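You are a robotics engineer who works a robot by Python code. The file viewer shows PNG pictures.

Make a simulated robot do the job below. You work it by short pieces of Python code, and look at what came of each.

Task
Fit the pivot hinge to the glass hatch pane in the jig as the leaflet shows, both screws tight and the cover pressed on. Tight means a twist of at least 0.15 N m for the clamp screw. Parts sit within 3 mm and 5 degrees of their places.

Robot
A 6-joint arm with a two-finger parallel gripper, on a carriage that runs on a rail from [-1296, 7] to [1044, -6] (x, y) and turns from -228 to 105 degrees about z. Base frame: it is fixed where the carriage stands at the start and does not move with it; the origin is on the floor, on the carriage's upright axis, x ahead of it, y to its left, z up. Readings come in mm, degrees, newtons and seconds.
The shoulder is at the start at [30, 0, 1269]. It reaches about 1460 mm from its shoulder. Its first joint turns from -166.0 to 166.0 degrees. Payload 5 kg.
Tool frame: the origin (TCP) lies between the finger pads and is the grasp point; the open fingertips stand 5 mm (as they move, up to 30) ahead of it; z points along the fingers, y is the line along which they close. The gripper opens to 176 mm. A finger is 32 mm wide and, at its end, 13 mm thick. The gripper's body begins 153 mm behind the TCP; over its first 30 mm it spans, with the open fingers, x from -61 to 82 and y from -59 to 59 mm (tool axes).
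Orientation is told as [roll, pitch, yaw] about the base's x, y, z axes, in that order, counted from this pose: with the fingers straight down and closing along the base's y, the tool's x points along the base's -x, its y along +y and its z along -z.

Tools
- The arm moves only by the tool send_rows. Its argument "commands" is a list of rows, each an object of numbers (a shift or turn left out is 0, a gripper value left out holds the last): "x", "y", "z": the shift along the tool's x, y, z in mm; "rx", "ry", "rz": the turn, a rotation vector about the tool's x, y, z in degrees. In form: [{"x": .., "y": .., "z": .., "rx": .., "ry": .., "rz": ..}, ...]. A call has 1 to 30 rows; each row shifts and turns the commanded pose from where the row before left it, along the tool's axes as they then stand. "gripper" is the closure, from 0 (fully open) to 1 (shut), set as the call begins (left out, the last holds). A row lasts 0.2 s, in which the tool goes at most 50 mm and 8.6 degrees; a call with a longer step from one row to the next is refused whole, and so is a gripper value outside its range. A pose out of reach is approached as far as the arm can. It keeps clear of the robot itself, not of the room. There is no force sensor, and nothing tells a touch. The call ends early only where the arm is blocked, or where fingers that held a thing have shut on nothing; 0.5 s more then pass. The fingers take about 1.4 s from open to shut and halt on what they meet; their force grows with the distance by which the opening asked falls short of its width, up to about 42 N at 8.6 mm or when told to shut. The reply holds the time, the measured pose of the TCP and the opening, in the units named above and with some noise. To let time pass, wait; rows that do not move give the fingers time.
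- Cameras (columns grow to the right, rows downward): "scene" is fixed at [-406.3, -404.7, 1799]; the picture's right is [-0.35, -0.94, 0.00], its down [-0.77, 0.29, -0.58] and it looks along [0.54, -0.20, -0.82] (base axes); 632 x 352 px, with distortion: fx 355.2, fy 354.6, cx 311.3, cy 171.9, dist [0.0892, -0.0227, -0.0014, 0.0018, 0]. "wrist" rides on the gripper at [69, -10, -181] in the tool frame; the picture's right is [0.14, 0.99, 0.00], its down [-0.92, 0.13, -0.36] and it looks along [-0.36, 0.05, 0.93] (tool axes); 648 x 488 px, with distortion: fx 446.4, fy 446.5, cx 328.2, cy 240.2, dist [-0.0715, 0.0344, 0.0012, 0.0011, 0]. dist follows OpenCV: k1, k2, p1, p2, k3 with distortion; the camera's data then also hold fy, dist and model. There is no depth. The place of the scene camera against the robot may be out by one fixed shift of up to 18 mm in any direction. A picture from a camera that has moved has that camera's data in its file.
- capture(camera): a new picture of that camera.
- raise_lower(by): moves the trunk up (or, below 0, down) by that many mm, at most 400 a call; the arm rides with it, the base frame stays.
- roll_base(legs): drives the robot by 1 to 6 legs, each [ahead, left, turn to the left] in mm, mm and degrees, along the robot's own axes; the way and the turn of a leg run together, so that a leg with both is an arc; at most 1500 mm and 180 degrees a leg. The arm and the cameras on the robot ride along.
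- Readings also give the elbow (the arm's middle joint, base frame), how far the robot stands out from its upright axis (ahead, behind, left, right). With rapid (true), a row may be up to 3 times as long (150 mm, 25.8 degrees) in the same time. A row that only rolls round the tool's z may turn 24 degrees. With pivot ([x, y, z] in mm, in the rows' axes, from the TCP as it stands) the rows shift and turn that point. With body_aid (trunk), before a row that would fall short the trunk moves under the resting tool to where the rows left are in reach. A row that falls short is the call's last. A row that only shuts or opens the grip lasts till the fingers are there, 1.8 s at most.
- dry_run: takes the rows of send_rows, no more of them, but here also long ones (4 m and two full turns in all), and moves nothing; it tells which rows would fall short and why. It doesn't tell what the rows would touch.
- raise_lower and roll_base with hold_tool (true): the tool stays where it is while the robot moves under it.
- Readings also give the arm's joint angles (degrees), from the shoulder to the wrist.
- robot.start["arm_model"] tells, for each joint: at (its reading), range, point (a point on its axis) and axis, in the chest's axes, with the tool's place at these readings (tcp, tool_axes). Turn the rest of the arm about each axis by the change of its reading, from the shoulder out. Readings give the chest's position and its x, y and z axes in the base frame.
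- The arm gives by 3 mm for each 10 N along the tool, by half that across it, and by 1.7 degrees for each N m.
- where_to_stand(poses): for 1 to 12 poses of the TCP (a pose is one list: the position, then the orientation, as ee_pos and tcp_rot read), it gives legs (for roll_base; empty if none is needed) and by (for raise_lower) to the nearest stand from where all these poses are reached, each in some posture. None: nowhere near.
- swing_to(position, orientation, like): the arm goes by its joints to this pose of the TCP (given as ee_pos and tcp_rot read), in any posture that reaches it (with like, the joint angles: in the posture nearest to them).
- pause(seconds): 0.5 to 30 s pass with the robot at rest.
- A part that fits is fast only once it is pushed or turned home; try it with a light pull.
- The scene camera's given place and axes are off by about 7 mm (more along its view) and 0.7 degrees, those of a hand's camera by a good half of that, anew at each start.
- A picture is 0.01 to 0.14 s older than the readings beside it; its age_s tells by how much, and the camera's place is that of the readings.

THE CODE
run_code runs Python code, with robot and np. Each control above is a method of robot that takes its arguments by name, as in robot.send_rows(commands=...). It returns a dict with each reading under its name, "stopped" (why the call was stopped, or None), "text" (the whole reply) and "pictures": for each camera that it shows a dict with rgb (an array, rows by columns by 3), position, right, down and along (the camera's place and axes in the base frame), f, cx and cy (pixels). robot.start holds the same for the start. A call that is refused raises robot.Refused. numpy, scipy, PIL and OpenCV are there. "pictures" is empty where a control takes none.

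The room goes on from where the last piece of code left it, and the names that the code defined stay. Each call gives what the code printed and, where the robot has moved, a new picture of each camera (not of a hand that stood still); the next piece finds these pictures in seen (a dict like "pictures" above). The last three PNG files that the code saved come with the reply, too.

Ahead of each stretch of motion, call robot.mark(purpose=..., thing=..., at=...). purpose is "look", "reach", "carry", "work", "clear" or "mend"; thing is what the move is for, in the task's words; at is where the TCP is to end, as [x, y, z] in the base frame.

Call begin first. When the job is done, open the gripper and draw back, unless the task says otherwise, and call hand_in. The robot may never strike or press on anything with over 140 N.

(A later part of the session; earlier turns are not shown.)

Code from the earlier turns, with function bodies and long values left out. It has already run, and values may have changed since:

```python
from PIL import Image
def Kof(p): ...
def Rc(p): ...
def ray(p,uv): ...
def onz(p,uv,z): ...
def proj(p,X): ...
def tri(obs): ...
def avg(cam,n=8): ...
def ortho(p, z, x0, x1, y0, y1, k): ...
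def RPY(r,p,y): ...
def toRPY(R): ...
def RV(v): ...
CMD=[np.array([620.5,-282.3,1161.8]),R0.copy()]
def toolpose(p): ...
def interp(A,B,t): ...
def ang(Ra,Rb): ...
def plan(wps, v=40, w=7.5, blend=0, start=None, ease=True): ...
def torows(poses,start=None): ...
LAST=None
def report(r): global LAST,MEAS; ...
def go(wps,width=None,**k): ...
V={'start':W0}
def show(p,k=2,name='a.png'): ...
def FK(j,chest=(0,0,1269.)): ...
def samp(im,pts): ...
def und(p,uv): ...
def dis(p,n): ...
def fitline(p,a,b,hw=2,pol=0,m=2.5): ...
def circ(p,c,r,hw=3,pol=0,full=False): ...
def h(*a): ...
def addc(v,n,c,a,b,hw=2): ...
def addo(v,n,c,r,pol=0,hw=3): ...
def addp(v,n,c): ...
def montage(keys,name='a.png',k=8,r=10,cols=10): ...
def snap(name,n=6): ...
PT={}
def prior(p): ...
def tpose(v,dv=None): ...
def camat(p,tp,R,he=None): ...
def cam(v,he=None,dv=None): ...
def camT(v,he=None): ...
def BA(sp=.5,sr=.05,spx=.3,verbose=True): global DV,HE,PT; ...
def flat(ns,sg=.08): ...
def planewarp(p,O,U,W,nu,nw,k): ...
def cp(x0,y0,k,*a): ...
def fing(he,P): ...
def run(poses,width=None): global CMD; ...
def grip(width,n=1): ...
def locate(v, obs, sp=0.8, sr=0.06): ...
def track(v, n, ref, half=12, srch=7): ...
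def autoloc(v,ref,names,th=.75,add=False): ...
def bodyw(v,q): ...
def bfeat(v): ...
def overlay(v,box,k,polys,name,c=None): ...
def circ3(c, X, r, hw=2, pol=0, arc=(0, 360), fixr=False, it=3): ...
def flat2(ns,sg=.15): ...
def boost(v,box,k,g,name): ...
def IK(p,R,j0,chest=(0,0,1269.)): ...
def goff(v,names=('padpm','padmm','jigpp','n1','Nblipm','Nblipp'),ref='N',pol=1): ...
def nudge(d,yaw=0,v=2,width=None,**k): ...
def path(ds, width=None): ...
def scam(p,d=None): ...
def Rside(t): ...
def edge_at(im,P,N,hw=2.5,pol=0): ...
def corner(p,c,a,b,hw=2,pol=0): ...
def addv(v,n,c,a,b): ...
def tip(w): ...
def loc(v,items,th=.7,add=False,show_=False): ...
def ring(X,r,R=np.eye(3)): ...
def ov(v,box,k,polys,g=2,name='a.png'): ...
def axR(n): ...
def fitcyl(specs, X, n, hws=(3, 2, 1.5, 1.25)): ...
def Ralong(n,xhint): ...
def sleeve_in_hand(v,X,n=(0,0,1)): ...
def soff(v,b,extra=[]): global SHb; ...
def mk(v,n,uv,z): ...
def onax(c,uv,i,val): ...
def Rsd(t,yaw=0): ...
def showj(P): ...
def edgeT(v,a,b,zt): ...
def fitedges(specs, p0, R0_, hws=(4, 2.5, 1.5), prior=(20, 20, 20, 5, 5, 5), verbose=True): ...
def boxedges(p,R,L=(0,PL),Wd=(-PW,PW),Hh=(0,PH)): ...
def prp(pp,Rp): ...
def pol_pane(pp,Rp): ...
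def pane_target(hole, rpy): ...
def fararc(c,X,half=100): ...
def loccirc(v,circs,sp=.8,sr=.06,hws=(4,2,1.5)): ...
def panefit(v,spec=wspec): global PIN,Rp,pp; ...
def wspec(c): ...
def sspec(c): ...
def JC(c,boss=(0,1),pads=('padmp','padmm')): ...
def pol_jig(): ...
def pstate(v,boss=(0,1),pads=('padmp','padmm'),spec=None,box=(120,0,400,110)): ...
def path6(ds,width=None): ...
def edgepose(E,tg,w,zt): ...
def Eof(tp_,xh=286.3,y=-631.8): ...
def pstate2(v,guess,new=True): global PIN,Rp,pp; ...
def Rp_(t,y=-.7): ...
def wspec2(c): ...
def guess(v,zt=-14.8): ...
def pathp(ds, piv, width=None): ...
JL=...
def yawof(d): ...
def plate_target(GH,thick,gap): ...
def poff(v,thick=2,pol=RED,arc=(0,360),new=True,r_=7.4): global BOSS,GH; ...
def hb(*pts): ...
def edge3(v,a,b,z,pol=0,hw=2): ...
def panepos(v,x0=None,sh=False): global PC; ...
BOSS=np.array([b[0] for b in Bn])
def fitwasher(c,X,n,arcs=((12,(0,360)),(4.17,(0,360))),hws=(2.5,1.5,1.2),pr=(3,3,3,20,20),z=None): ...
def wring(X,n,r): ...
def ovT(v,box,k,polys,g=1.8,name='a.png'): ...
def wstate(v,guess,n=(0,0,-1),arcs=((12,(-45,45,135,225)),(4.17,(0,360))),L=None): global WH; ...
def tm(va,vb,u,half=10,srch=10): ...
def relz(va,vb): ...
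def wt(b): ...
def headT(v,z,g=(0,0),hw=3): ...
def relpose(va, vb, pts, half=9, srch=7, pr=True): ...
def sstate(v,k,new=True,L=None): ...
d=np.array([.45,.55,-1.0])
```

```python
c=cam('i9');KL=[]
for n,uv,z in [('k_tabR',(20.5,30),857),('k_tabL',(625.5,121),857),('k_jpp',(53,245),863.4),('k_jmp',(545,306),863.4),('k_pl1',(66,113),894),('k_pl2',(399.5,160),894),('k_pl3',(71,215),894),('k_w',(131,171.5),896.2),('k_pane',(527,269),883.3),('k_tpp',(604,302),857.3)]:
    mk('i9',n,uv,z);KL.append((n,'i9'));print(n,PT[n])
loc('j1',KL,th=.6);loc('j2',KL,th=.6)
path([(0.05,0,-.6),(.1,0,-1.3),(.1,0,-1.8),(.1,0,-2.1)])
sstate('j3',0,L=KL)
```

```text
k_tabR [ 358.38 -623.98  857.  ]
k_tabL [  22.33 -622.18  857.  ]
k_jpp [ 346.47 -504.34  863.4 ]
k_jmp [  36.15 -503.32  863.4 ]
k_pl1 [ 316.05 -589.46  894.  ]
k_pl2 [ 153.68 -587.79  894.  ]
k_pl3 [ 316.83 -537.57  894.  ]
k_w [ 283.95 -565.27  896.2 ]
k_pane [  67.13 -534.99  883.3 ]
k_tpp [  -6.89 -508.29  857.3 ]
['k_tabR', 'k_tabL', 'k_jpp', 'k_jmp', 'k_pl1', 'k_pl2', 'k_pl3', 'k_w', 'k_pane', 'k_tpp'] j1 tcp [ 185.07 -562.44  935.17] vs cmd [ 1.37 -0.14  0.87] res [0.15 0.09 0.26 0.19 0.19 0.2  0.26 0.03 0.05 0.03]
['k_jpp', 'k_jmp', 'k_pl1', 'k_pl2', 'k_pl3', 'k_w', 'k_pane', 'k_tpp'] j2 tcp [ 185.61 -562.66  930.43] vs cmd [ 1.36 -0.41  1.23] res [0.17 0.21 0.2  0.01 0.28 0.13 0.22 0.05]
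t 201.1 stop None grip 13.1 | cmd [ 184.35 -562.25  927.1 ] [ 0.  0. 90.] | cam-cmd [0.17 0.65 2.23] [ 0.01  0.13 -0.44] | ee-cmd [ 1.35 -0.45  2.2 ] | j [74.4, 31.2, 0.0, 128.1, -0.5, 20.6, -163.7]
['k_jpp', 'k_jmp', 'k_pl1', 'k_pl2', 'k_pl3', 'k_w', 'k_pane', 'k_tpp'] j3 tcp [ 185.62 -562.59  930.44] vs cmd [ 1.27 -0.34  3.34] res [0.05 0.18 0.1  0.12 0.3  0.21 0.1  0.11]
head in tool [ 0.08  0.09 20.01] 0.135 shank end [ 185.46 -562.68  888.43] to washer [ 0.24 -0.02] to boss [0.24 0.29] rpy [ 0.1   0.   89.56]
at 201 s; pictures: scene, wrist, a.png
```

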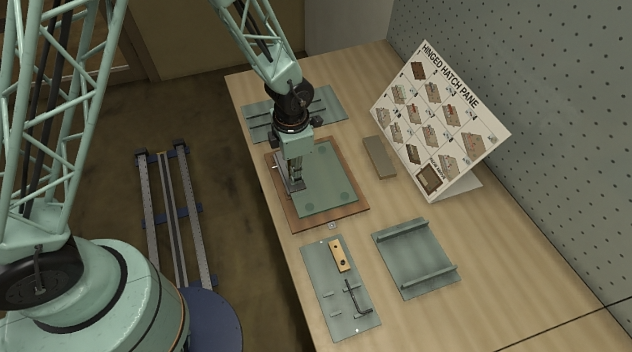

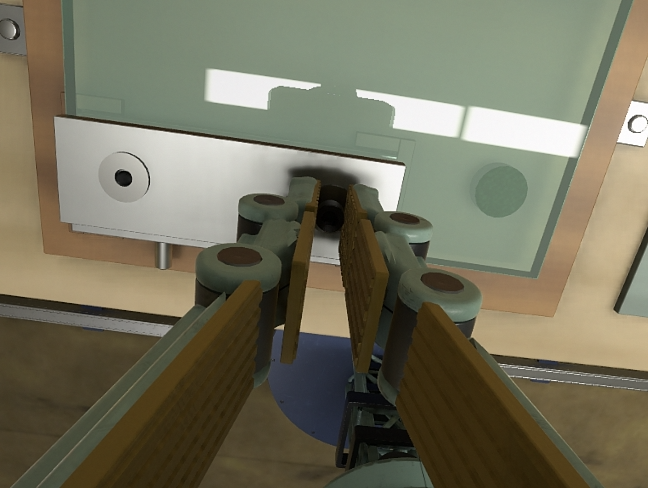

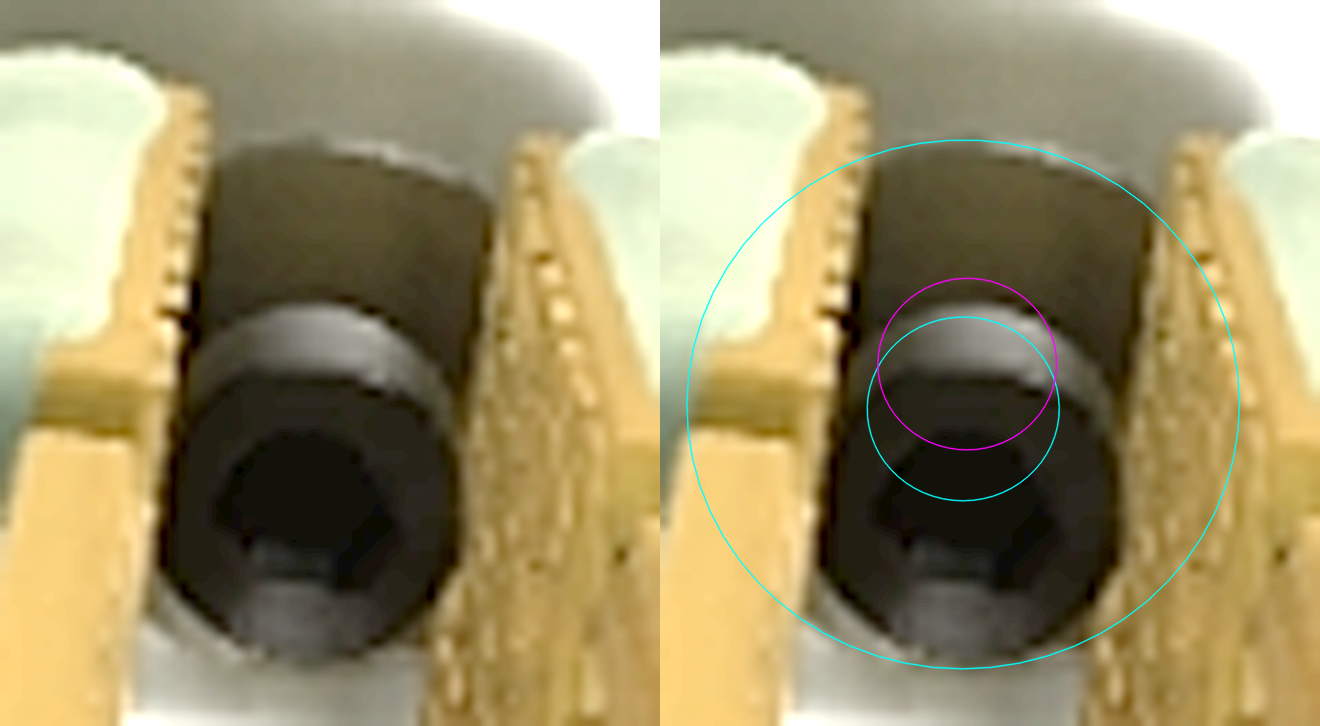

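```python
def roll(deg,width=None,step=23.5,first=(8,16),last=(14,6)):
    s=np.sign(deg);a=abs(deg);f=list(first);l=list(last)
    if a<sum(f)+sum(l)+5: n=int(np.ceil(a/8));st=[a/n]*n
    else: m=a-sum(f)-sum(l);n=int(np.ceil(m/step));st=f+[m/n]*n+l
    return [(0,0,0,s*x) for x in np.cumsum(st)]
robot.mark(purpose="work",thing="first screw",at=[185.7,-562.5,924.2])
path(roll(-180,step=18,first=(5,10)))
sstate('j4',0)
```

```text
t 204.1 stop None grip 13.1 | cmd [ 184.35 -562.25  927.1 ] [  0.   0. -90.] | cam-cmd [ 1.47 -0.12  0.73] [ 0.14  0.01 -0.05] | ee-cmd [ 1.45 -0.55  1.9 ] | j [74.5, 31.3, 0.0, 127.9, -0.1, 21.0, 15.6]
['jigmp', 'n1', 'tabL', 'tabR', 'n5', 'n6'] j4 tcp [ 185.68 -562.39  929.52] vs cmd [ 1.33 -0.14  2.42] res [0.61 0.84 0.12 0.26 0.12 0.26]
head in tool [ 0.2  -0.   20.01] 0.059 shank end [ 185.54 -562.08  887.51] to washer [ 0.16 -0.62] to boss [ 0.16 -0.31] rpy [ -0.19   0.16 -90.09]
at 204 s; pictures: scene, wrist, a.png
```

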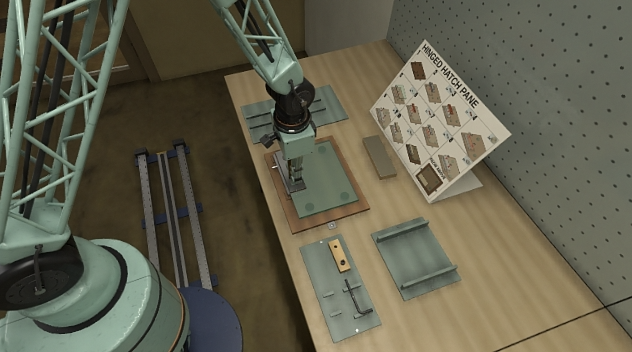

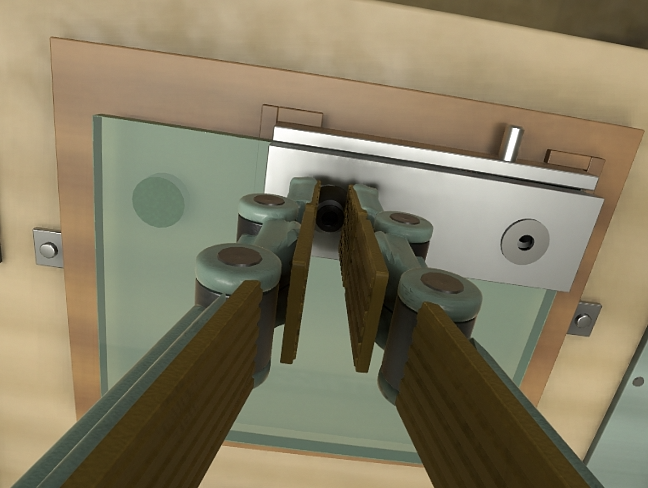

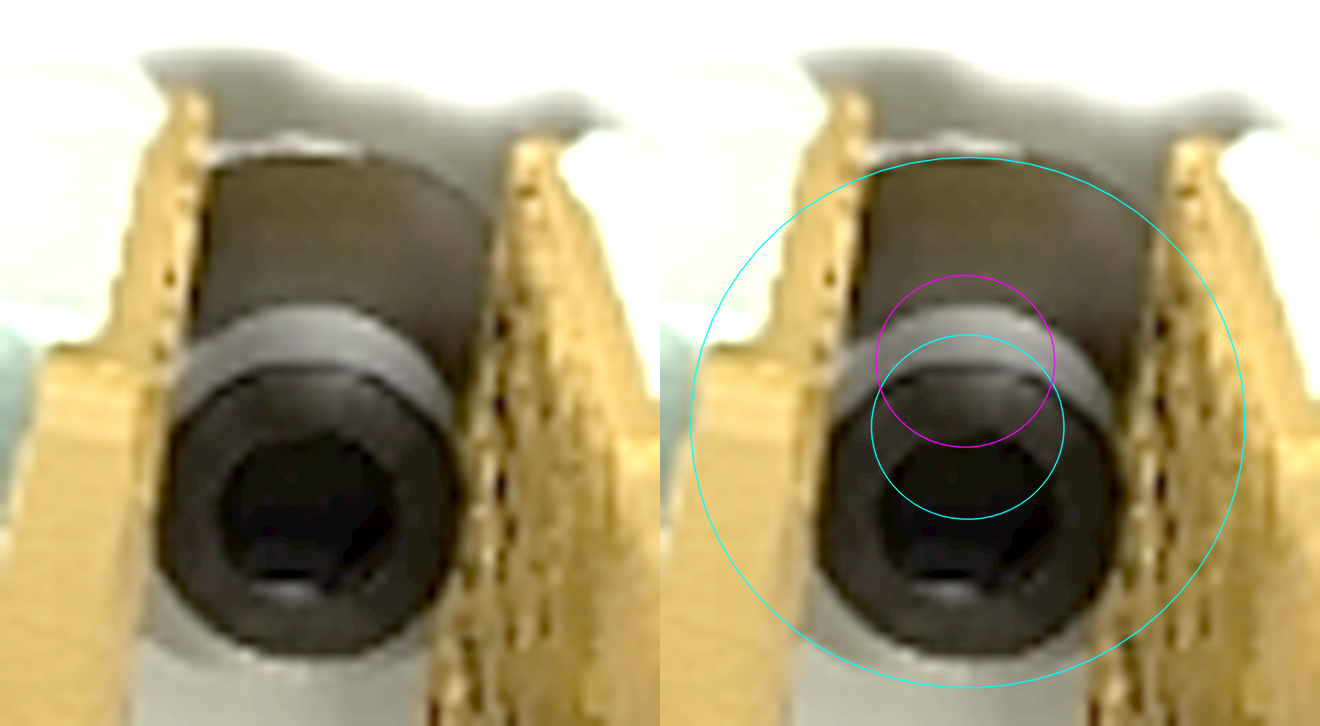

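```python
path(roll(-150))
snap('j5',10);loc('j5',JL+KL,th=.55)
grip(21)
snap('j6',10);loc('j6',JL+KL,th=.55)
path(roll(330))
snap('j7',20);loc('j7',KL,th=.6)
def headz(v,k):
    # head height from its place in the picture, taking it to stand on the boss's axis
    p,R=tpose(v);c=cam(v);z=HZ_[k]
    for i in range(2):
        g=R.T@(np.r_[AX[k],z]-p);a=circ3(camT(v),g,6.53,hw=2.5,arc=(85,275),fixr=True)[0];X=p+R@a;d=X-c['position'];t=((np.r_[AX[k]]-X[:2])@d[:2])/(d[:2]@d[:2]);X=X+t*d;z=X[2]
    HZ_[k]=z;print('head top',X,'in tool',R.T@(X-p));return R.T@(X-p)
AX=[np.array([185.55,-562.65]),BOSS[1][:2].copy()];HZ_=[909.3,910.4]
headz('j7',0)
Image.fromarray(np.hstack([boost(v,(297,172,367,242),8,3,None) for v in('j5','j6','j7')])).save('a.png')
```

```text
t 206.4 stop None grip 13.1 | cmd [ 184.35 -562.25  927.1 ] [  0.   0. 120.] | cam-cmd [ 0.54 -0.72  1.4 ] [ 0.14  0.35 -0.64] | ee-cmd [ 0.45 -0.35  0.1 ] | j [74.5, 31.4, 0.0, 127.9, -0.5, 20.9, 166.6]
['tabL', 'k_tabL', 'k_pl3', 'k_w'] j5 tcp [ 185.82 -562.75  928.74] vs cmd [ 1.47 -0.5   1.64] res [0.23 0.24 0.33 0.24]
t 207.0 stop None grip 21.4 | cmd [ 184.35 -562.25  927.1 ] [  0.   0. 120.] | cam-cmd [0.37 0.79 0.37] [ 0.21  0.23 -0.36] | ee-cmd [ 0.25 -0.25  0.  ] | j [74.5, 31.5, 0.0, 128.0, -0.4, 20.8, 166.1]
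['tabL', 'k_tabL', 'k_pl3', 'k_w'] j6 tcp [ 185.53 -563.01  927.56] vs cmd [ 1.18 -0.76  0.46] res [0.16 0.13 0.18 0.22]
t 211.3 stop None grip 21.4 | cmd [ 184.35 -562.25  927.1 ] [ 0.  0. 90.] | cam-cmd [ 3.02  0.03 -0.66] [0.18 0.12 0.04] | ee-cmd [ 2.15 -0.15 -0.6 ] | j [74.5, 31.6, 0.0, 128.0, -0.1, 20.6, -164.4]
['k_jpp', 'k_jmp', 'k_pl1', 'k_pl2', 'k_pl3', 'k_w', 'k_pane', 'k_tpp'] j7 tcp [ 186.   -563.4   926.66] vs cmd [ 1.65 -1.15 -0.44] res [0.08 0.19 0.16 0.2  0.24 0.06 0.18 0.14]
head top [ 185.66 -562.63  908.39] in tool [-0.71  0.32 18.27]
at 211 s; pictures: scene, wrist, a.png
```

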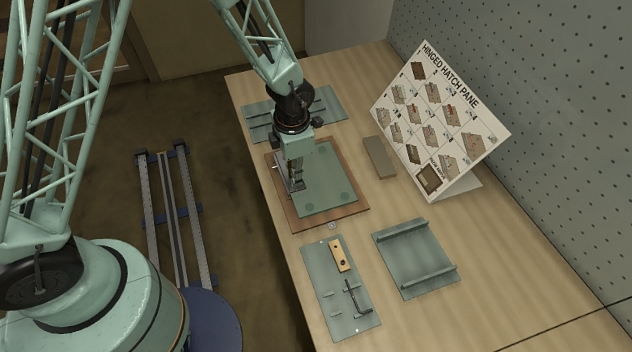

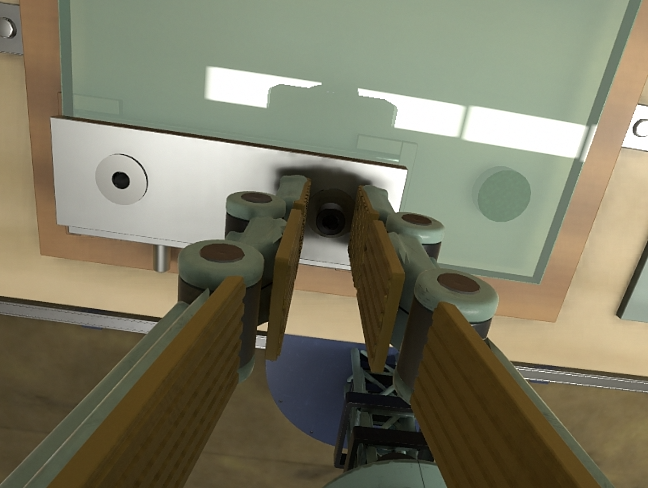

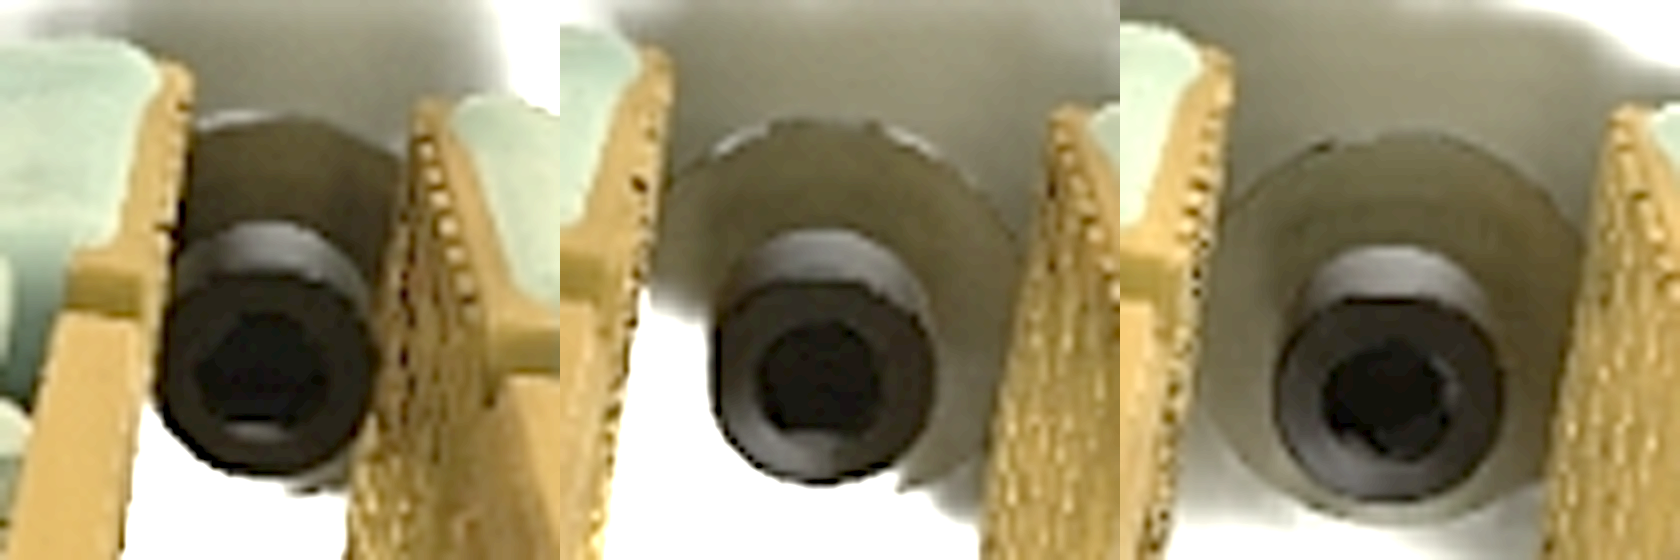

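```python
def stroke(deg,dz=0,dxy=(0,0)):
    r=roll(deg);n=len(r)
    return path([(dxy[0]*(1 if i==n-1 else .5),dxy[1]*(1 if i==n-1 else .5),dz*(1 if i==n-1 else .5),x[3]) for i,x in enumerate(r)])
path([(-.1,.2,0),(-.15,.35,0),(-.15,.35,0)],width=7)
snap('j8',10);loc('j8',KL,th=.6);headz('j8',0)
stroke(-330,dz=-1.6)
snap('j9',10);loc('j9',JL+KL,th=.55);print(toRPY(tpose('j9')[1]))
Image.fromarray(np.hstack([boost(v,(307,192,353,238),12,5,None) for v in('j8','j9')])).save('a.png')
```

```text
t 212.2 stop None grip 13.3 | cmd [ 184.2 -561.9  927.1] [ 0.  0. 90.] | cam-cmd [ 2.8  -0.07 -0.62] [0.14 0.08 0.04] | ee-cmd [ 1.9 -0.3 -0.6] | j [74.6, 31.6, 0.0, 128.1, 0.0, 20.5, -164.6]
['k_jpp', 'k_jmp', 'k_pl1', 'k_pl2', 'k_pl3', 'k_w', 'k_pane', 'k_tpp'] j8 tcp [ 184.87 -562.99  926.22] vs cmd [ 0.67 -1.09 -0.88] res [1.4  0.34 0.08 0.77 0.31 0.06 0.15 0.13]
head top [ 184.58 -562.81  912.03] in tool [-0.14  0.3  14.19]
t 216.6 stop None grip 13.3 | cmd [ 184.2 -561.9  925.5] [  0.   0. 120.] | cam-cmd [ 0.65 -1.29 -2.45] [ 0.14 -0.26 -0.47] | ee-cmd [ 2.4 -0.3 -0.7] | j [74.7, 31.7, 0.0, 128.1, 0.9, 20.3, 164.7]
['tabL', 'k_tabL', 'k_pl3', 'k_w'] j9 tcp [ 185.26 -563.02  924.53] vs cmd [ 1.06 -1.12 -0.97] res [0.32 0.17 0.3  0.23]
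[ -0.33   0.02 119.73]
at 217 s; pictures: scene, wrist, a.png
```

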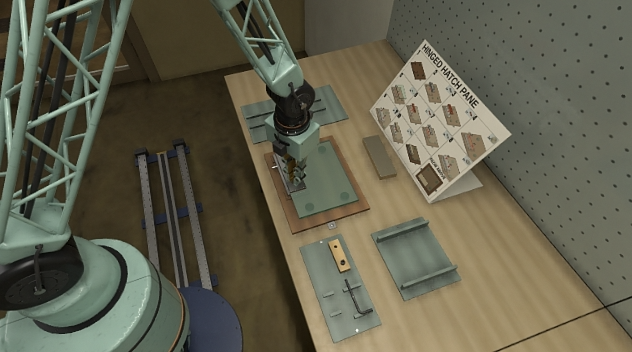

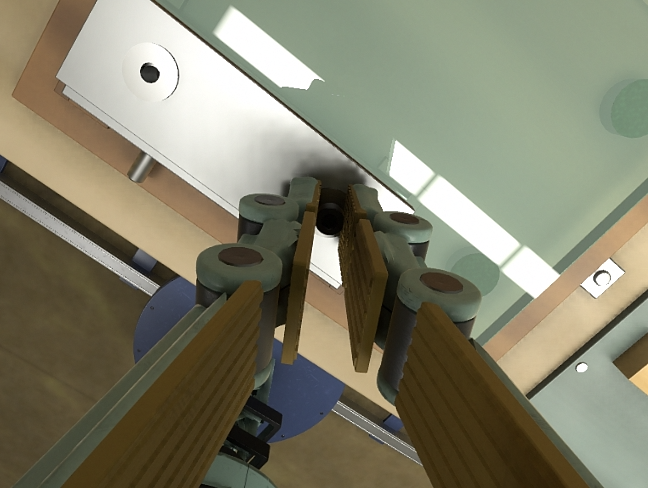

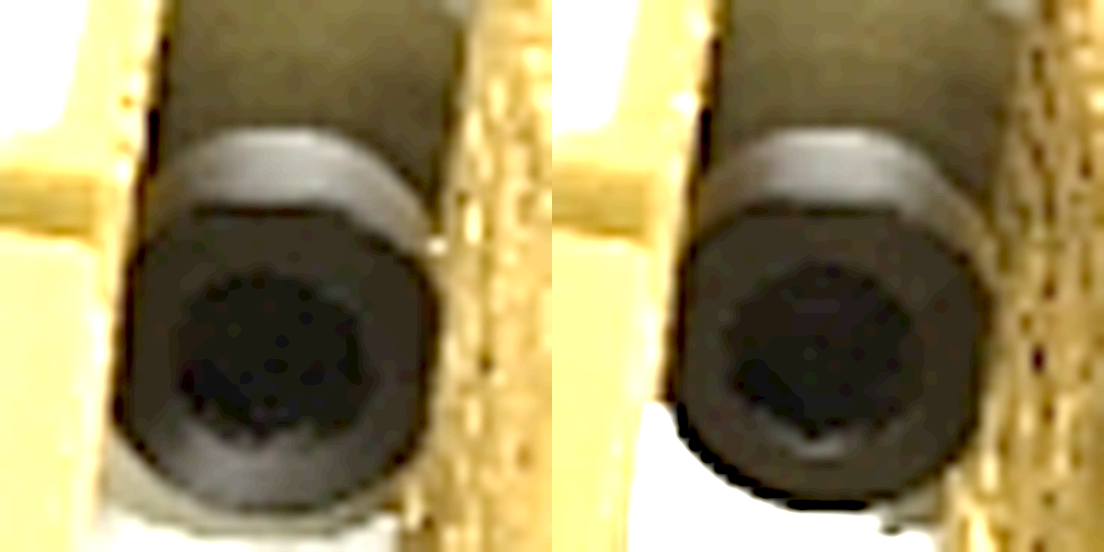

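```python
grip(21)
stroke(330,dz=-.4)
snap('k1',20)
KF=[t for t in KL if t[0] in('k_tabR','k_tabL','k_jpp','k_jmp','k_tpp')]
def shifts(v,names=('k_pl1','k_pl2','k_pl3','k_w','k_pane'),ref='i9'):
    o={}
    for n in names:
        uv,sc=track(v,n,ref)
        if sc>.55: o[n]=np.round((onz(cam(v),uv,PT[n][2])-PT[n])[:2],2).tolist()
    print(o)
for v in('j3','j7','j8','k1'): loc(v,KF,th=.6);shifts(v)
HZ_[0]=906.5;headz('k1',0)
Image.fromarray(np.hstack([boost(v,(297,172,367,252),8,4,None) for v in('j7','k1')])).save('a.png')
```

```text
t 217.3 stop None grip 20.9 | cmd [ 184.2 -561.9  925.5] [  0.   0. 120.] | cam-cmd [ 0.5  -1.04 -0.26] [ 0.42  0.32 -0.44] | ee-cmd [-0.4 -0.1 -0.5] | j [74.6, 31.7, 0.0, 127.9, -0.3, 20.7, 166.1]
t 221.8 stop None grip 20.9 | cmd [ 184.2 -561.9  925.1] [ 0.  0. 90.] | cam-cmd [ 1.3  -1.12  0.48] [ 0.05  0.06 -0.07] | ee-cmd [ 0.2 -1.1  1.4] | j [74.6, 31.6, 0.0, 128.1, 0.0, 20.4, -164.7]
['k_jpp', 'k_jmp', 'k_tpp'] j3 tcp [ 185.68 -562.61  930.34] vs cmd [ 1.33 -0.36  3.24] res [0.1  0.16 0.09]
{'k_pl1': [-0.01, -0.11], 'k_pl2': [0.14, -0.1], 'k_pl3': [-0.14, -0.15], 'k_w': [-0.0, 0.0], 'k_pane': [0.14, 0.02]}
['k_jpp', 'k_jmp', 'k_tpp'] j7 tcp [ 186.31 -563.3   926.61] vs cmd [ 1.96 -1.05 -0.49] res [0.09 0.12 0.18]
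{'k_pl1': [0.25, 0.36], 'k_pl2': [0.34, 0.05], 'k_pl3': [0.02, 0.26], 'k_w': [0.24, 0.15], 'k_pane': [0.32, -0.11]}
['k_jpp', 'k_jmp', 'k_tpp'] j8 tcp [ 185.92 -563.06  926.6 ] vs cmd [ 1.72 -1.16 -0.5 ] res [0.03 0.04 0.1 ]
{'k_pl1': [1.03, 0.13], 'k_pl2': [1.26, 0.19], 'k_pl3': [1.13, 0.16], 'k_w': [1.06, 0.14], 'k_pane': [0.32, -0.11]}
['k_jpp', 'k_jmp', 'k_tpp'] k1 tcp [ 185.59 -562.7   926.66] vs cmd [ 1.39 -0.8   1.56] res [0.05 0.13 0.15]
{'k_pl1': [1.05, 0.46], 'k_pl2': [1.14, 0.17], 'k_pl3': [1.02, 0.4], 'k_w': [1.06, 0.38], 'k_pane': [0.28, 0.04]}
head top [ 185.91 -562.59  908.13] in tool [-0.09 -0.34 18.52]
at 222 s; pictures: scene, wrist, a.png
```

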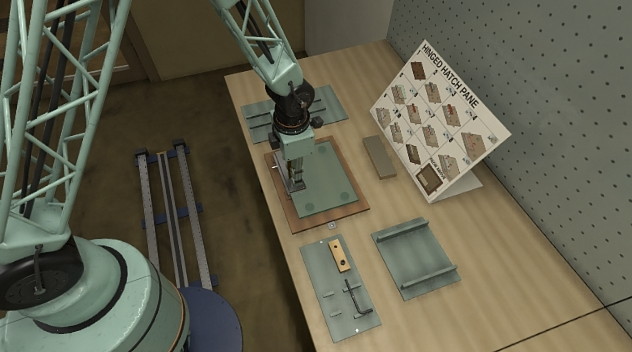

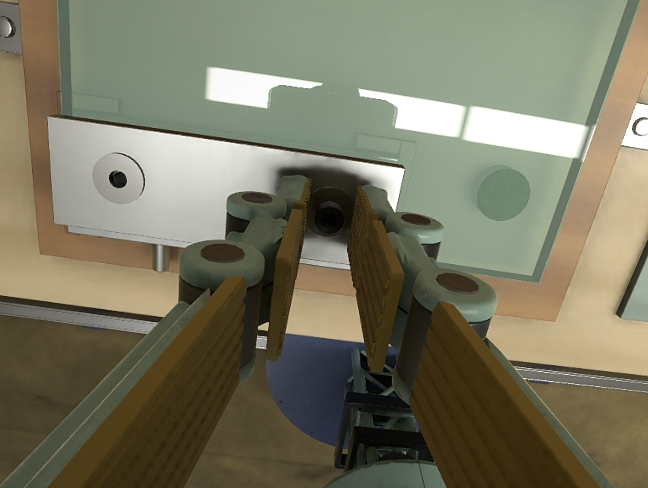

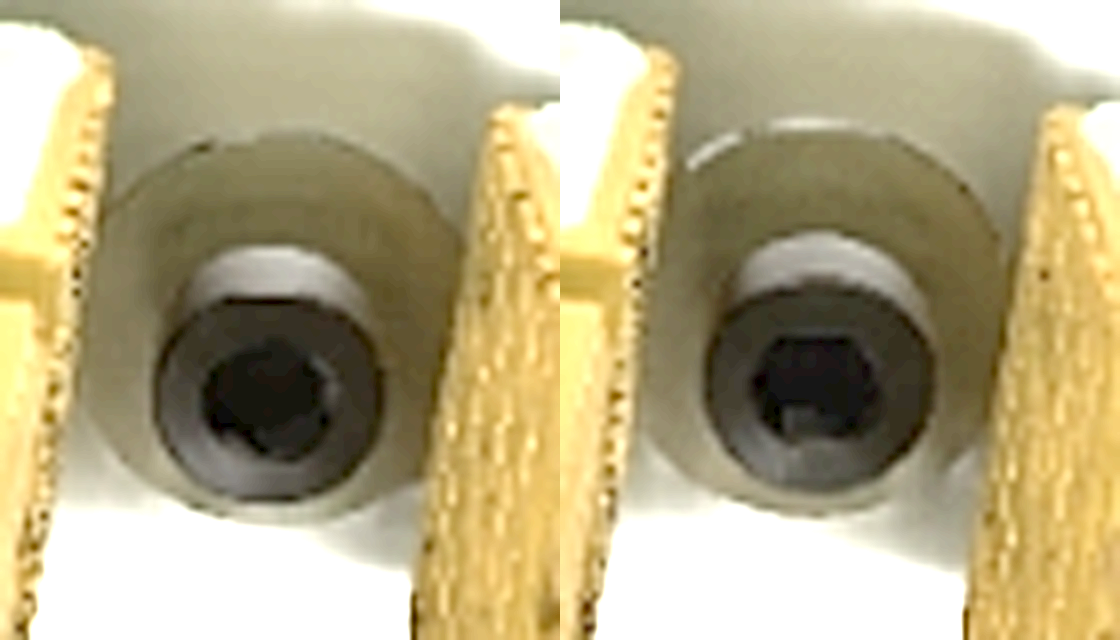

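```python
def cycle(tag,k,dz1,dz2,deg=330,L=None):
    L=L or KF
    grip(7)
    snap(tag+'a',8);loc(tag+'a',L,th=.6)
    stroke(-deg,dz=dz1)
    snap(tag+'b',12)
    grip(21)
    stroke(deg,dz=dz2)
    snap(tag,20);loc(tag,L,th=.6);shifts(tag);HZ_[k]-=1.1;headz(tag,k)
    return np.hstack([boost(v,(302,178,358,244),8,4.5,None) for v in(tag+'a',tag+'b',tag)])
im1=cycle('k2',0,-.4,-.2)
Image.fromarray(im1).save('a.png')
```

```text
t 222.7 stop None grip 13.1 | cmd [ 184.2 -561.9  925.1] [ 0.  0. 90.] | cam-cmd [ 1.23 -1.25  0.18] [ 0.06 -0.   -0.28] | ee-cmd [ 0.8 -0.7 -0.9] | j [74.6, 31.6, 0.0, 128.1, 0.2, 20.4, -164.5]
['k_jpp', 'k_jmp', 'k_tpp'] k2a tcp [ 185.58 -562.34  926.06] vs cmd [ 1.38 -0.44  0.96] res [0.2  0.02 0.12]
t 227.1 stop None grip 13.1 | cmd [ 184.2 -561.9  924.7] [  0.   0. 120.] | cam-cmd [ 1.86  0.88 -0.69] [ 0.2  -0.11 -0.45] | ee-cmd [ 0.5 -0.4 -1. ] | j [74.7, 31.7, 0.0, 128.1, 0.4, 20.3, 165.3]
t 227.7 stop None grip 21.4 | cmd [ 184.2 -561.9  924.7] [  0.   0. 120.] | cam-cmd [ 0.21 -0.36 -1.16] [ 0.14 -0.14 -0.51] | ee-cmd [-0.3 -0.2 -0.7] | j [74.8, 31.7, 0.0, 128.2, 0.8, 20.2, 164.9]
t 232.1 stop None grip 21.4 | cmd [ 184.2 -561.9  924.5] [ 0.  0. 90.] | cam-cmd [ 1.41 -0.3   1.93] [-0.07  0.05 -0.05] | ee-cmd [ 1.5 -0.2 -0.2] | j [74.5, 31.5, 0.0, 128.2, -0.3, 20.2, -164.3]
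['k_jpp', 'k_jmp', 'k_tpp'] k2 tcp [ 185.23 -562.93  926.43] vs cmd [ 1.03 -1.03  1.93] res [0.06 0.05 0.07]
{'k_pl1': [1.05, 0.35], 'k_pl2': [0.94, 0.02], 'k_pl3': [1.02, 0.4], 'k_w': [0.94, 0.36], 'k_pane': [0.14, 0.02]}
head top [ 185.68 -562.63  907.2 ] in tool [-0.33 -0.46 19.23]
at 232 s; pictures: scene, wrist, a.png
```

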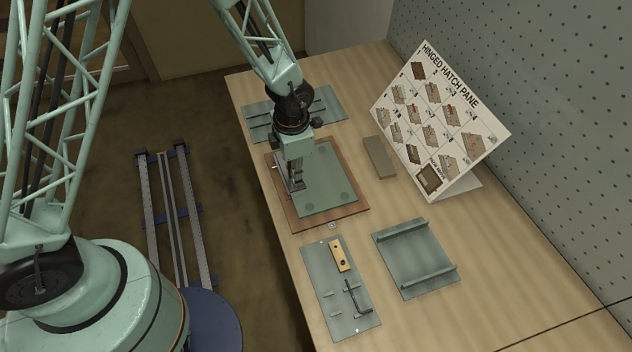

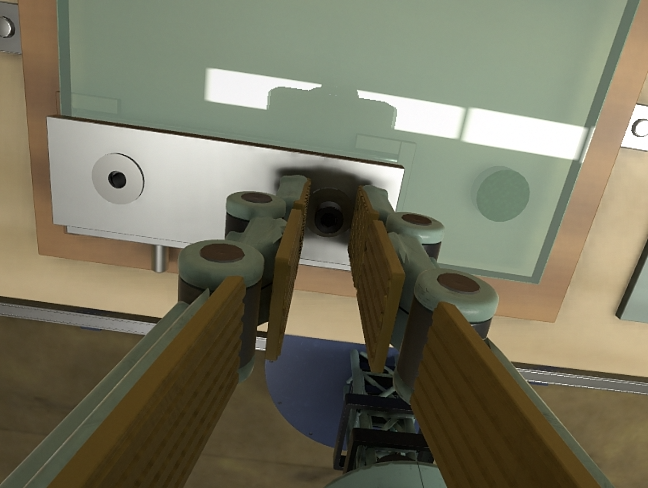

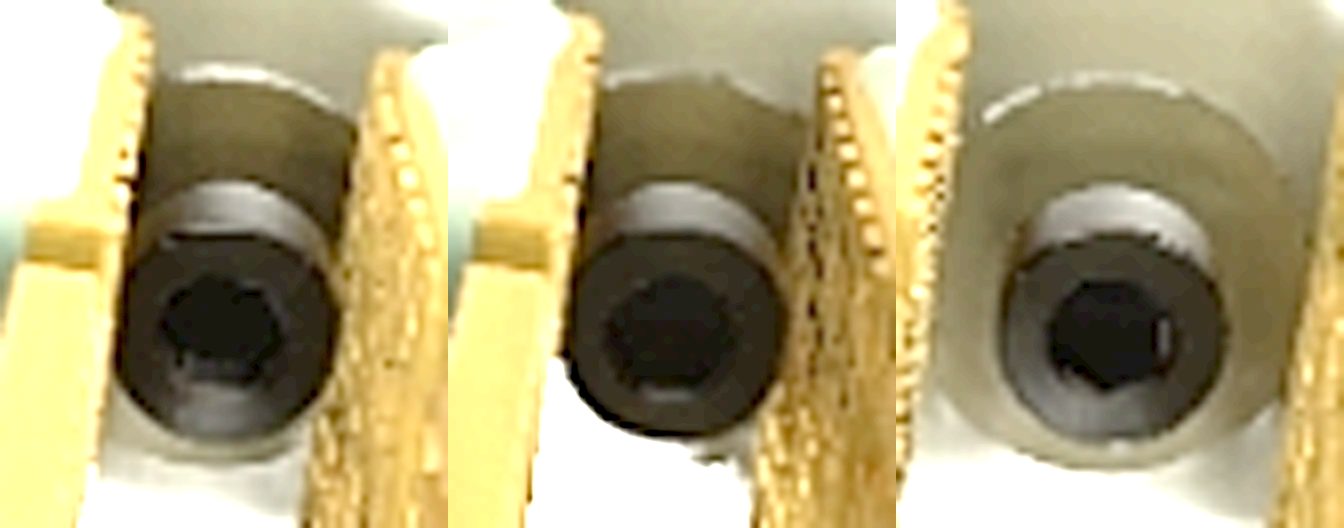

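```python
im1=cycle('k3',0,-.6,-.3)
im2=cycle('k4',0,-.3,0)
Image.fromarray(np.vstack([im1,im2])).save('a.png')
```

```text
t 232.9 stop None grip 11.6 | cmd [ 184.2 -561.9  924.5] [ 0.  0. 90.] | cam-cmd [ 1.8  -0.38  1.82] [-0.06 -0.02 -0.12] | ee-cmd [ 1.9 -0.3 -0.3] | j [74.5, 31.6, 0.0, 128.2, -0.1, 20.1, -164.4]
['k_jpp', 'k_jmp', 'k_tpp'] k3a tcp [ 185.62 -562.99  926.35] vs cmd [ 1.42 -1.09  1.85] res [0.06 0.17 0.11]
t 237.3 stop None grip 11.6 | cmd [ 184.2 -561.9  923.9] [  0.   0. 120.] | cam-cmd [ 1.07 -0.2   1.61] [ 0.05 -0.2  -0.58] | ee-cmd [ 1.9 -0.4  0.2] | j [74.7, 31.6, 0.0, 128.2, 0.7, 20.2, 165.0]
t 238.1 stop None grip 20.8 | cmd [ 184.2 -561.9  923.9] [  0.   0. 120.] | cam-cmd [ 0.65 -1.45  0.62] [ 0.21  0.17 -0.52] | ee-cmd [ 0.3 -0.7 -0.7] | j [74.6, 31.7, 0.0, 128.1, -0.3, 20.4, 166.1]
t 242.6 stop None grip 20.8 | cmd [ 184.2 -561.9  923.6] [ 0.  0. 90.] | cam-cmd [ 0.97 -1.66  2.25] [ 0.33  0.32 -0.07] | ee-cmd [ 1.6 -1.3  0. ] | j [74.4, 31.8, 0.0, 128.0, -0.7, 20.6, -163.7]
['k_jpp', 'k_jmp', 'k_tpp'] k3 tcp [ 185.48 -563.02  924.81] vs cmd [ 1.28 -1.12  1.21] res [0.17 0.03 0.2 ]
{'k_pl1': [1.05, 0.57], 'k_pl2': [1.04, 0.03], 'k_pl3': [0.9, 0.51], 'k_w': [0.93, 0.36], 'k_pane': [0.32, -0.11]}
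head top [ 185.84 -562.6   905.76] in tool [-0.31 -0.48 19.05]
t 243.6 stop None grip 12.9 | cmd [ 184.2 -561.9  923.6] [ 0.  0. 90.] | cam-cmd [ 1.35 -1.66  2.09] [0.36 0.3  0.  ] | ee-cmd [ 2.  -1.3 -0.2] | j [74.4, 31.8, 0.0, 127.9, -0.6, 20.6, -164.0]
['k_jpp', 'k_jmp', 'k_tpp'] k4a tcp [ 186.1  -563.12  924.37] vs cmd [ 1.9  -1.22  0.77] res [0.17 0.12 0.1 ]
t 247.9 stop None grip 12.9 | cmd [ 184.2 -561.9  923.3] [  0.   0. 120.] | cam-cmd [ 0.71 -0.92 -1.1 ] [ 0.14  0.35 -0.15] | ee-cmd [ 2.2  0.5 -0.4] | j [74.3, 31.9, 0.0, 128.1, -0.7, 20.2, 166.5]
t 248.4 stop None grip 21.1 | cmd [ 184.2 -561.9  923.3] [  0.   0. 120.] | cam-cmd [3.55 0.65 0.26] [ 0.07  0.26 -0.29] | ee-cmd [ 2.3 -0.2  0.1] | j [74.2, 31.7, 0.0, 128.2, -0.9, 20.2, 166.8]
t 252.9 stop None grip 21.1 | cmd [ 184.2 -561.9  923.3] [ 0.  0. 90.] | cam-cmd [-0.39 -1.32 -0.28] [-0.05  0.43 -0.14] | ee-cmd [ 0.3 -0.5  1.1] | j [74.4, 31.8, 0.0, 128.2, -1.1, 20.2, -163.2]
['k_jpp', 'k_jmp', 'k_tpp'] k4 tcp [ 184.96 -562.99  924.43] vs cmd [ 0.76 -1.09  1.13] res [0.06 0.15 0.16]
{'k_pl1': [1.15, 0.47], 'k_pl2': [1.16, 0.05], 'k_pl3': [1.01, 0.39], 'k_w': [1.05, 0.37], 'k_pane': [0.32, -0.11]}
head top [ 185.94 -562.58  904.76] in tool [-0.42 -1.12 19.66]
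at 253 s; pictures: scene, wrist, a.png
```

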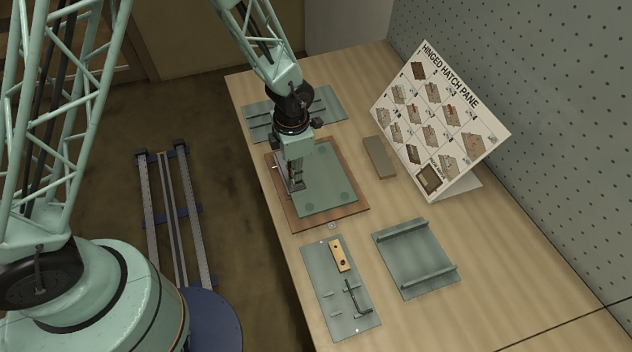

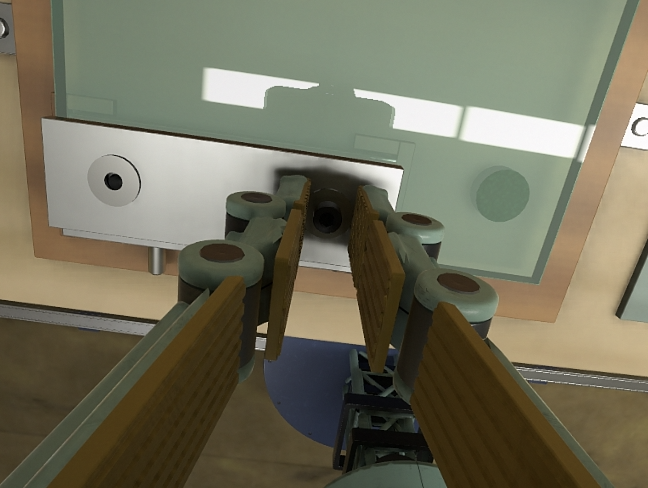

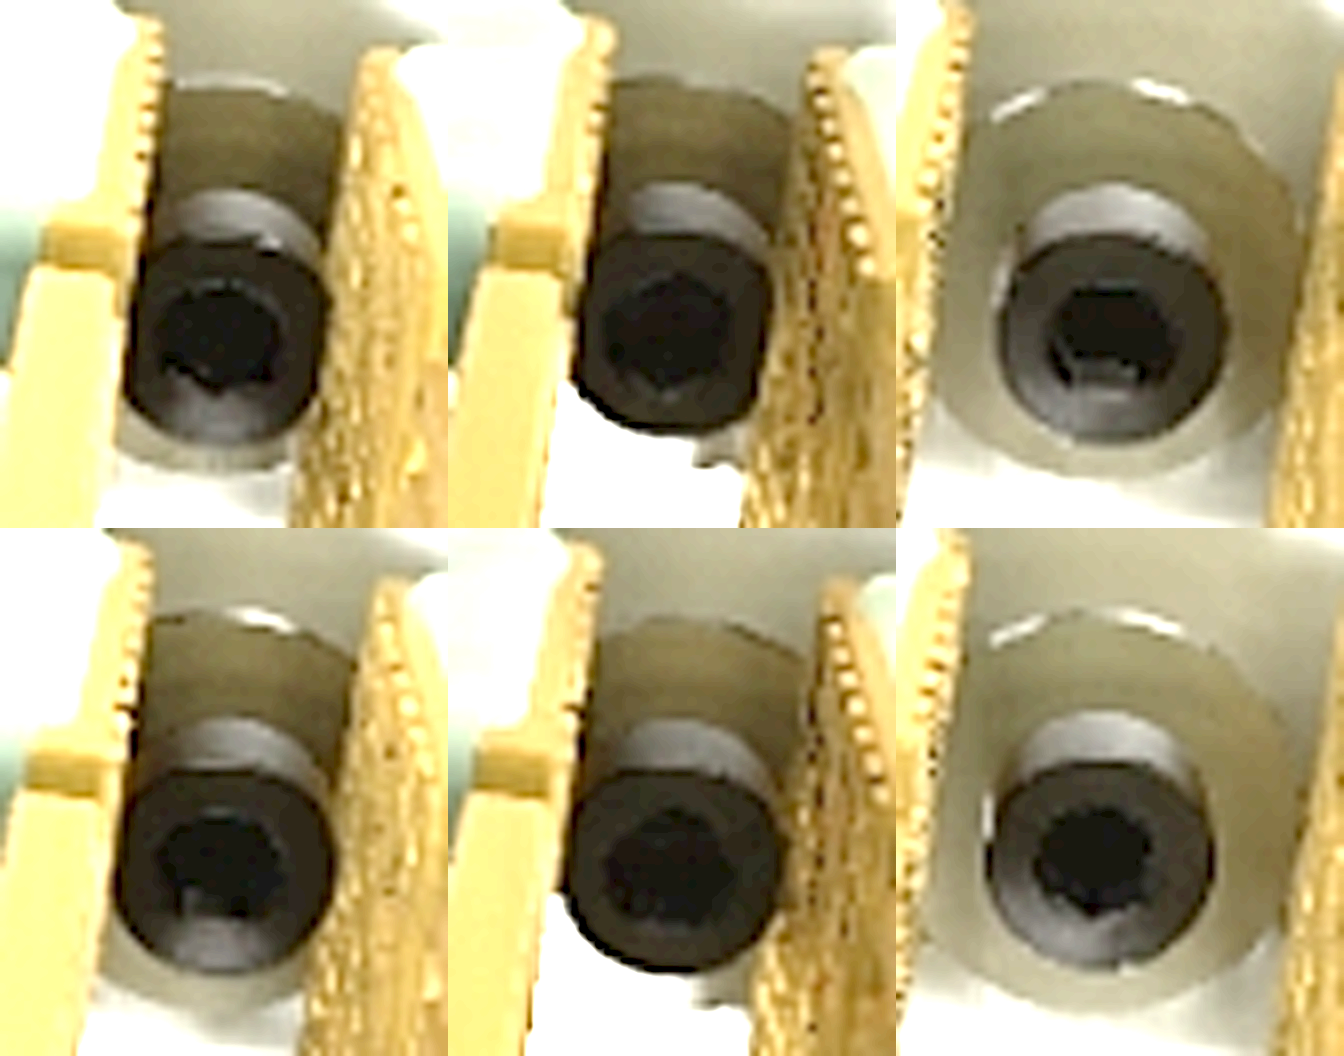

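```python
path([(.25,.1,0),(.45,.2,0),(.45,.2,0)],width=7)
snap('k5a',20);loc('k5a',KF,th=.6);print(toRPY(tpose('k5a')[1]))
def twist(v):
    snap(v,20);loc(v,JL+KF,th=.6);print('yaw lag %.2f'%((toRPY(tpose(v)[1])[2]-toRPY(CMD[1])[2]+180)%360-180),'grip',V[v]['grip'])
    return boost(v,(306,192,354,240),9,4.5,None)
ims=[boost('k5a',(306,192,354,240),9,4.5,None)]
stroke(-120,dz=-.2);ims.append(twist('k5b'))
Image.fromarray(np.hstack(ims)).save('a.png')
```

```text
t 254.1 stop None grip 11.3 | cmd [ 184.65 -561.7   923.3 ] [ 0.  0. 90.] | cam-cmd [ 1.97 -1.69  0.98] [-0.07  0.36 -0.21] | ee-cmd [ 0.75 -0.9   2.2 ] | j [74.3, 31.7, 0.0, 128.2, -1.1, 20.2, -163.1]
['k_jpp', 'k_jmp', 'k_tpp'] k5a tcp [ 186.13 -562.41  925.24] vs cmd [ 1.48 -0.71  1.94] res [0.03 0.04 0.05]
[ 0.37  0.07 89.77]
t 256.1 stop None grip 11.3 | cmd [ 184.65 -561.7   923.1 ] [  0.   0. -30.] | cam-cmd [ 0.34 -0.77  0.63] [ 0.03 -0.22 -0.43] | ee-cmd [ 0.55 -1.1   2.2 ] | j [74.6, 31.7, 0.0, 128.2, 0.4, 20.2, -44.7]
['n1', 'tabR'] k5b tcp [ 185.92 -561.85  923.92] vs cmd [ 1.27 -0.15  0.82] res [0.11 0.1 ]
yaw lag -0.45 grip 11.3
at 256 s; pictures: scene, wrist, a.png
```

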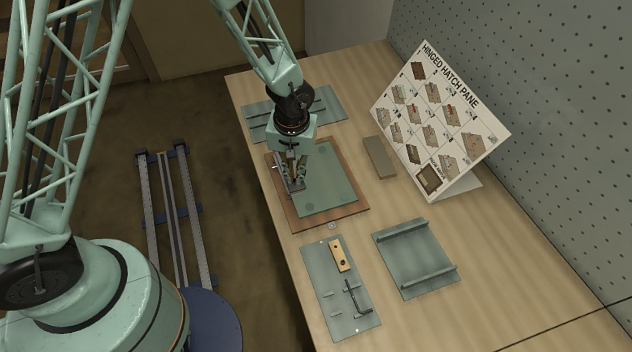

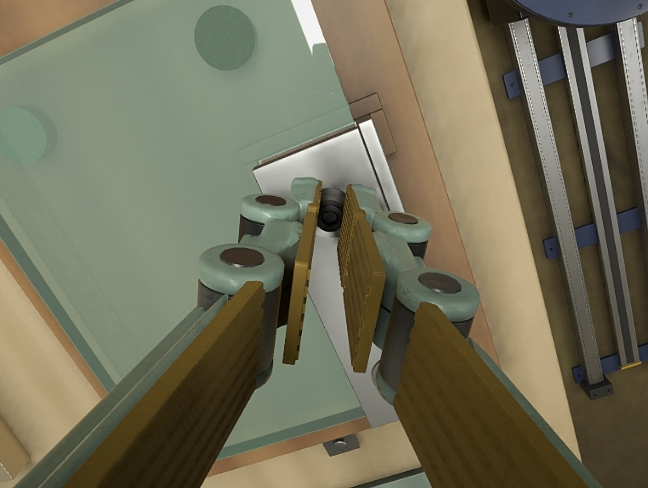

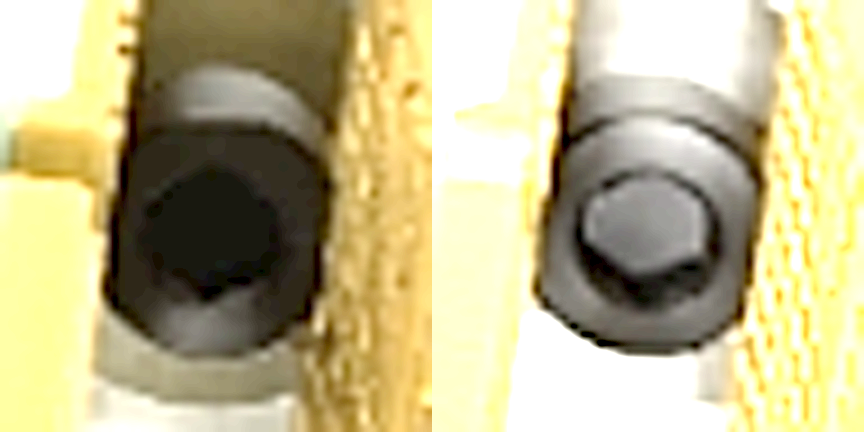

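```python
ims=[]
for i,dg in enumerate((40,40,40)):
    path([(0,0,0,-dg*k) for k in (.2,.5,.8,1)]);ims.append(twist('k5c%d'%i))
    lag=(toRPY(tpose('k5c%d'%i)[1])[2]-toRPY(CMD[1])[2]+180)%360-180
    if lag>.05 or LAST['grip_width']>11.9: break
Image.fromarray(np.hstack(ims)).save('a.png')
```

```text
t 257.2 stop None grip 11.3 | cmd [ 184.65 -561.7   923.1 ] [  0.   0. -70.] | cam-cmd [ 0.65 -0.35  2.  ] [ 0.03  0.12 -0.48] | ee-cmd [ 0.55 -1.1   2.2 ] | j [74.4, 31.7, 0.0, 128.2, -0.4, 20.2, -3.7]
['n1', 'tabL', 'n5', 'n6', 'jigpp', 'k_tabL', 'k_jpp'] k5c0 tcp [ 185.7  -561.95  924.96] vs cmd [ 1.05 -0.25  1.86] res [0.77 0.41 0.12 0.04 0.37 0.41 0.36]
yaw lag -0.47 grip 11.3
t 258.3 stop None grip 13.1 | cmd [ 184.65 -561.7   923.1 ] [   0.    0. -110.] | cam-cmd [ 1.57  0.39 -0.13] [-0.03  0.13 -0.54] | ee-cmd [ 0.65 -0.7   1.9 ] | j [74.4, 31.7, 0.0, 128.2, -0.5, 20.1, 36.5]
['jigmp', 'n1', 'tabL', 'n5', 'n6', 'jigpm', 'k_tabL', 'k_jmp'] k5c1 tcp [ 186.14 -561.58  924.34] vs cmd [1.49 0.12 1.24] res [0.37 0.6  0.13 0.39 0.15 0.32 0.16 0.11]
yaw lag -0.45 grip 13.1
at 258 s; pictures: scene, wrist, a.png
```

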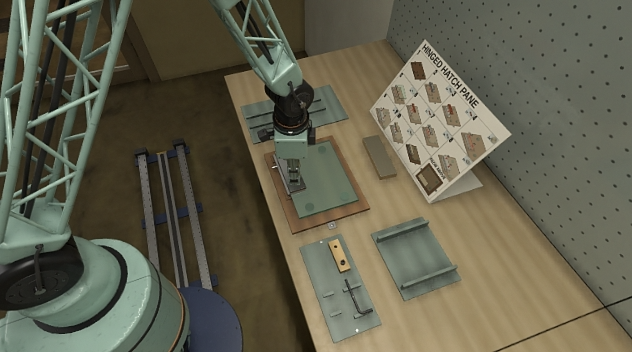

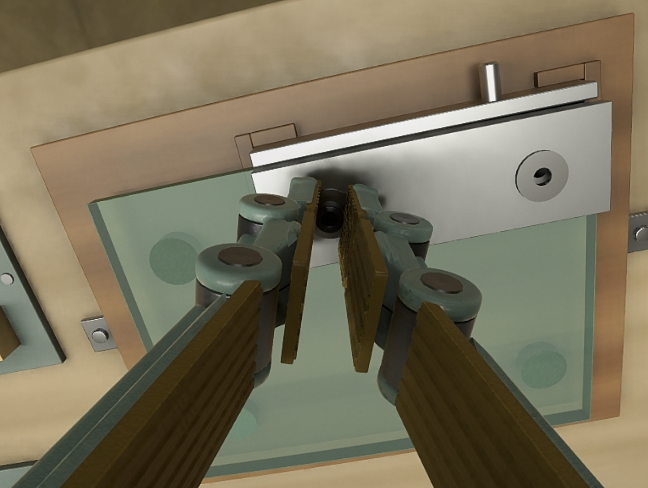

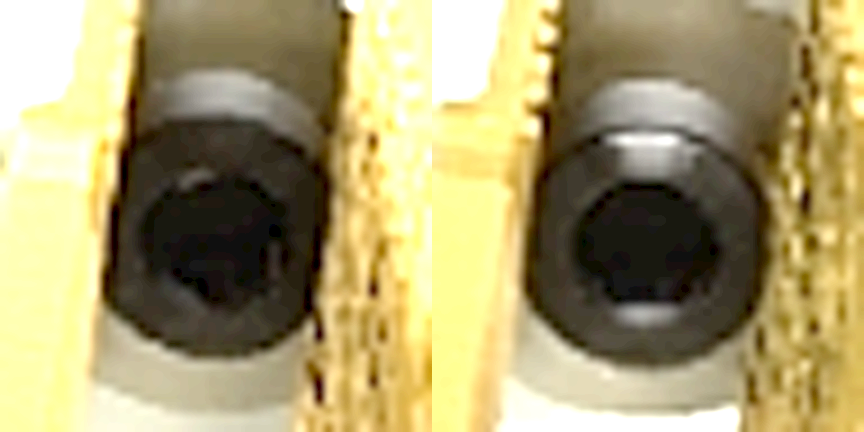

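```python
ims=[]
path([(0,0,0,0),(0,0,0,-6),(0,0,0,-14),(0,0,0,-22),(0,0,0,-28),(0,0,0,-30)],width=0);ims.append(twist('k6a'))
path([(0,0,0,-3),(0,0,0,-6),(0,0,0,-8),(0,0,0,-9)]);ims.append(twist('k6b'))
Image.fromarray(np.hstack(ims)).save('a.png')
```

```text
t 260.0 stop None grip 11.6 | cmd [ 184.65 -561.7   923.1 ] [   0.    0. -140.] | cam-cmd [1.68 0.51 1.1 ] [0.15 0.04 0.15] | ee-cmd [ 0.65 -0.8   2.1 ] | j [74.4, 31.7, 0.0, 128.2, -0.3, 20.2, 65.6]
['jigmp', 'n1', 'n6', 'k_jmp', 'k_tpp'] k6a tcp [ 186.28 -561.94  925.3 ] vs cmd [ 1.63 -0.24  2.2 ] res [0.41 1.06 0.25 0.16 1.69]
yaw lag 0.27 grip 11.6
t 261.1 stop None grip 11.6 | cmd [ 184.65 -561.7   923.1 ] [   0.    0. -149.] | cam-cmd [0.86 0.19 0.69] [0.08 0.05 0.31] | ee-cmd [ 0.65 -0.9   2.1 ] | j [74.5, 31.7, 0.0, 128.2, -0.2, 20.2, 74.4]
['jigmp', 'n1', 'tabL', 'k_jmp', 'k_tpp'] k6b tcp [ 186.71 -561.77  925.43] vs cmd [ 2.06 -0.07  2.33] res [0.39 0.8  0.12 0.08 1.37]
yaw lag 0.40 grip 11.6
at 261 s; pictures: scene, wrist, a.png
```

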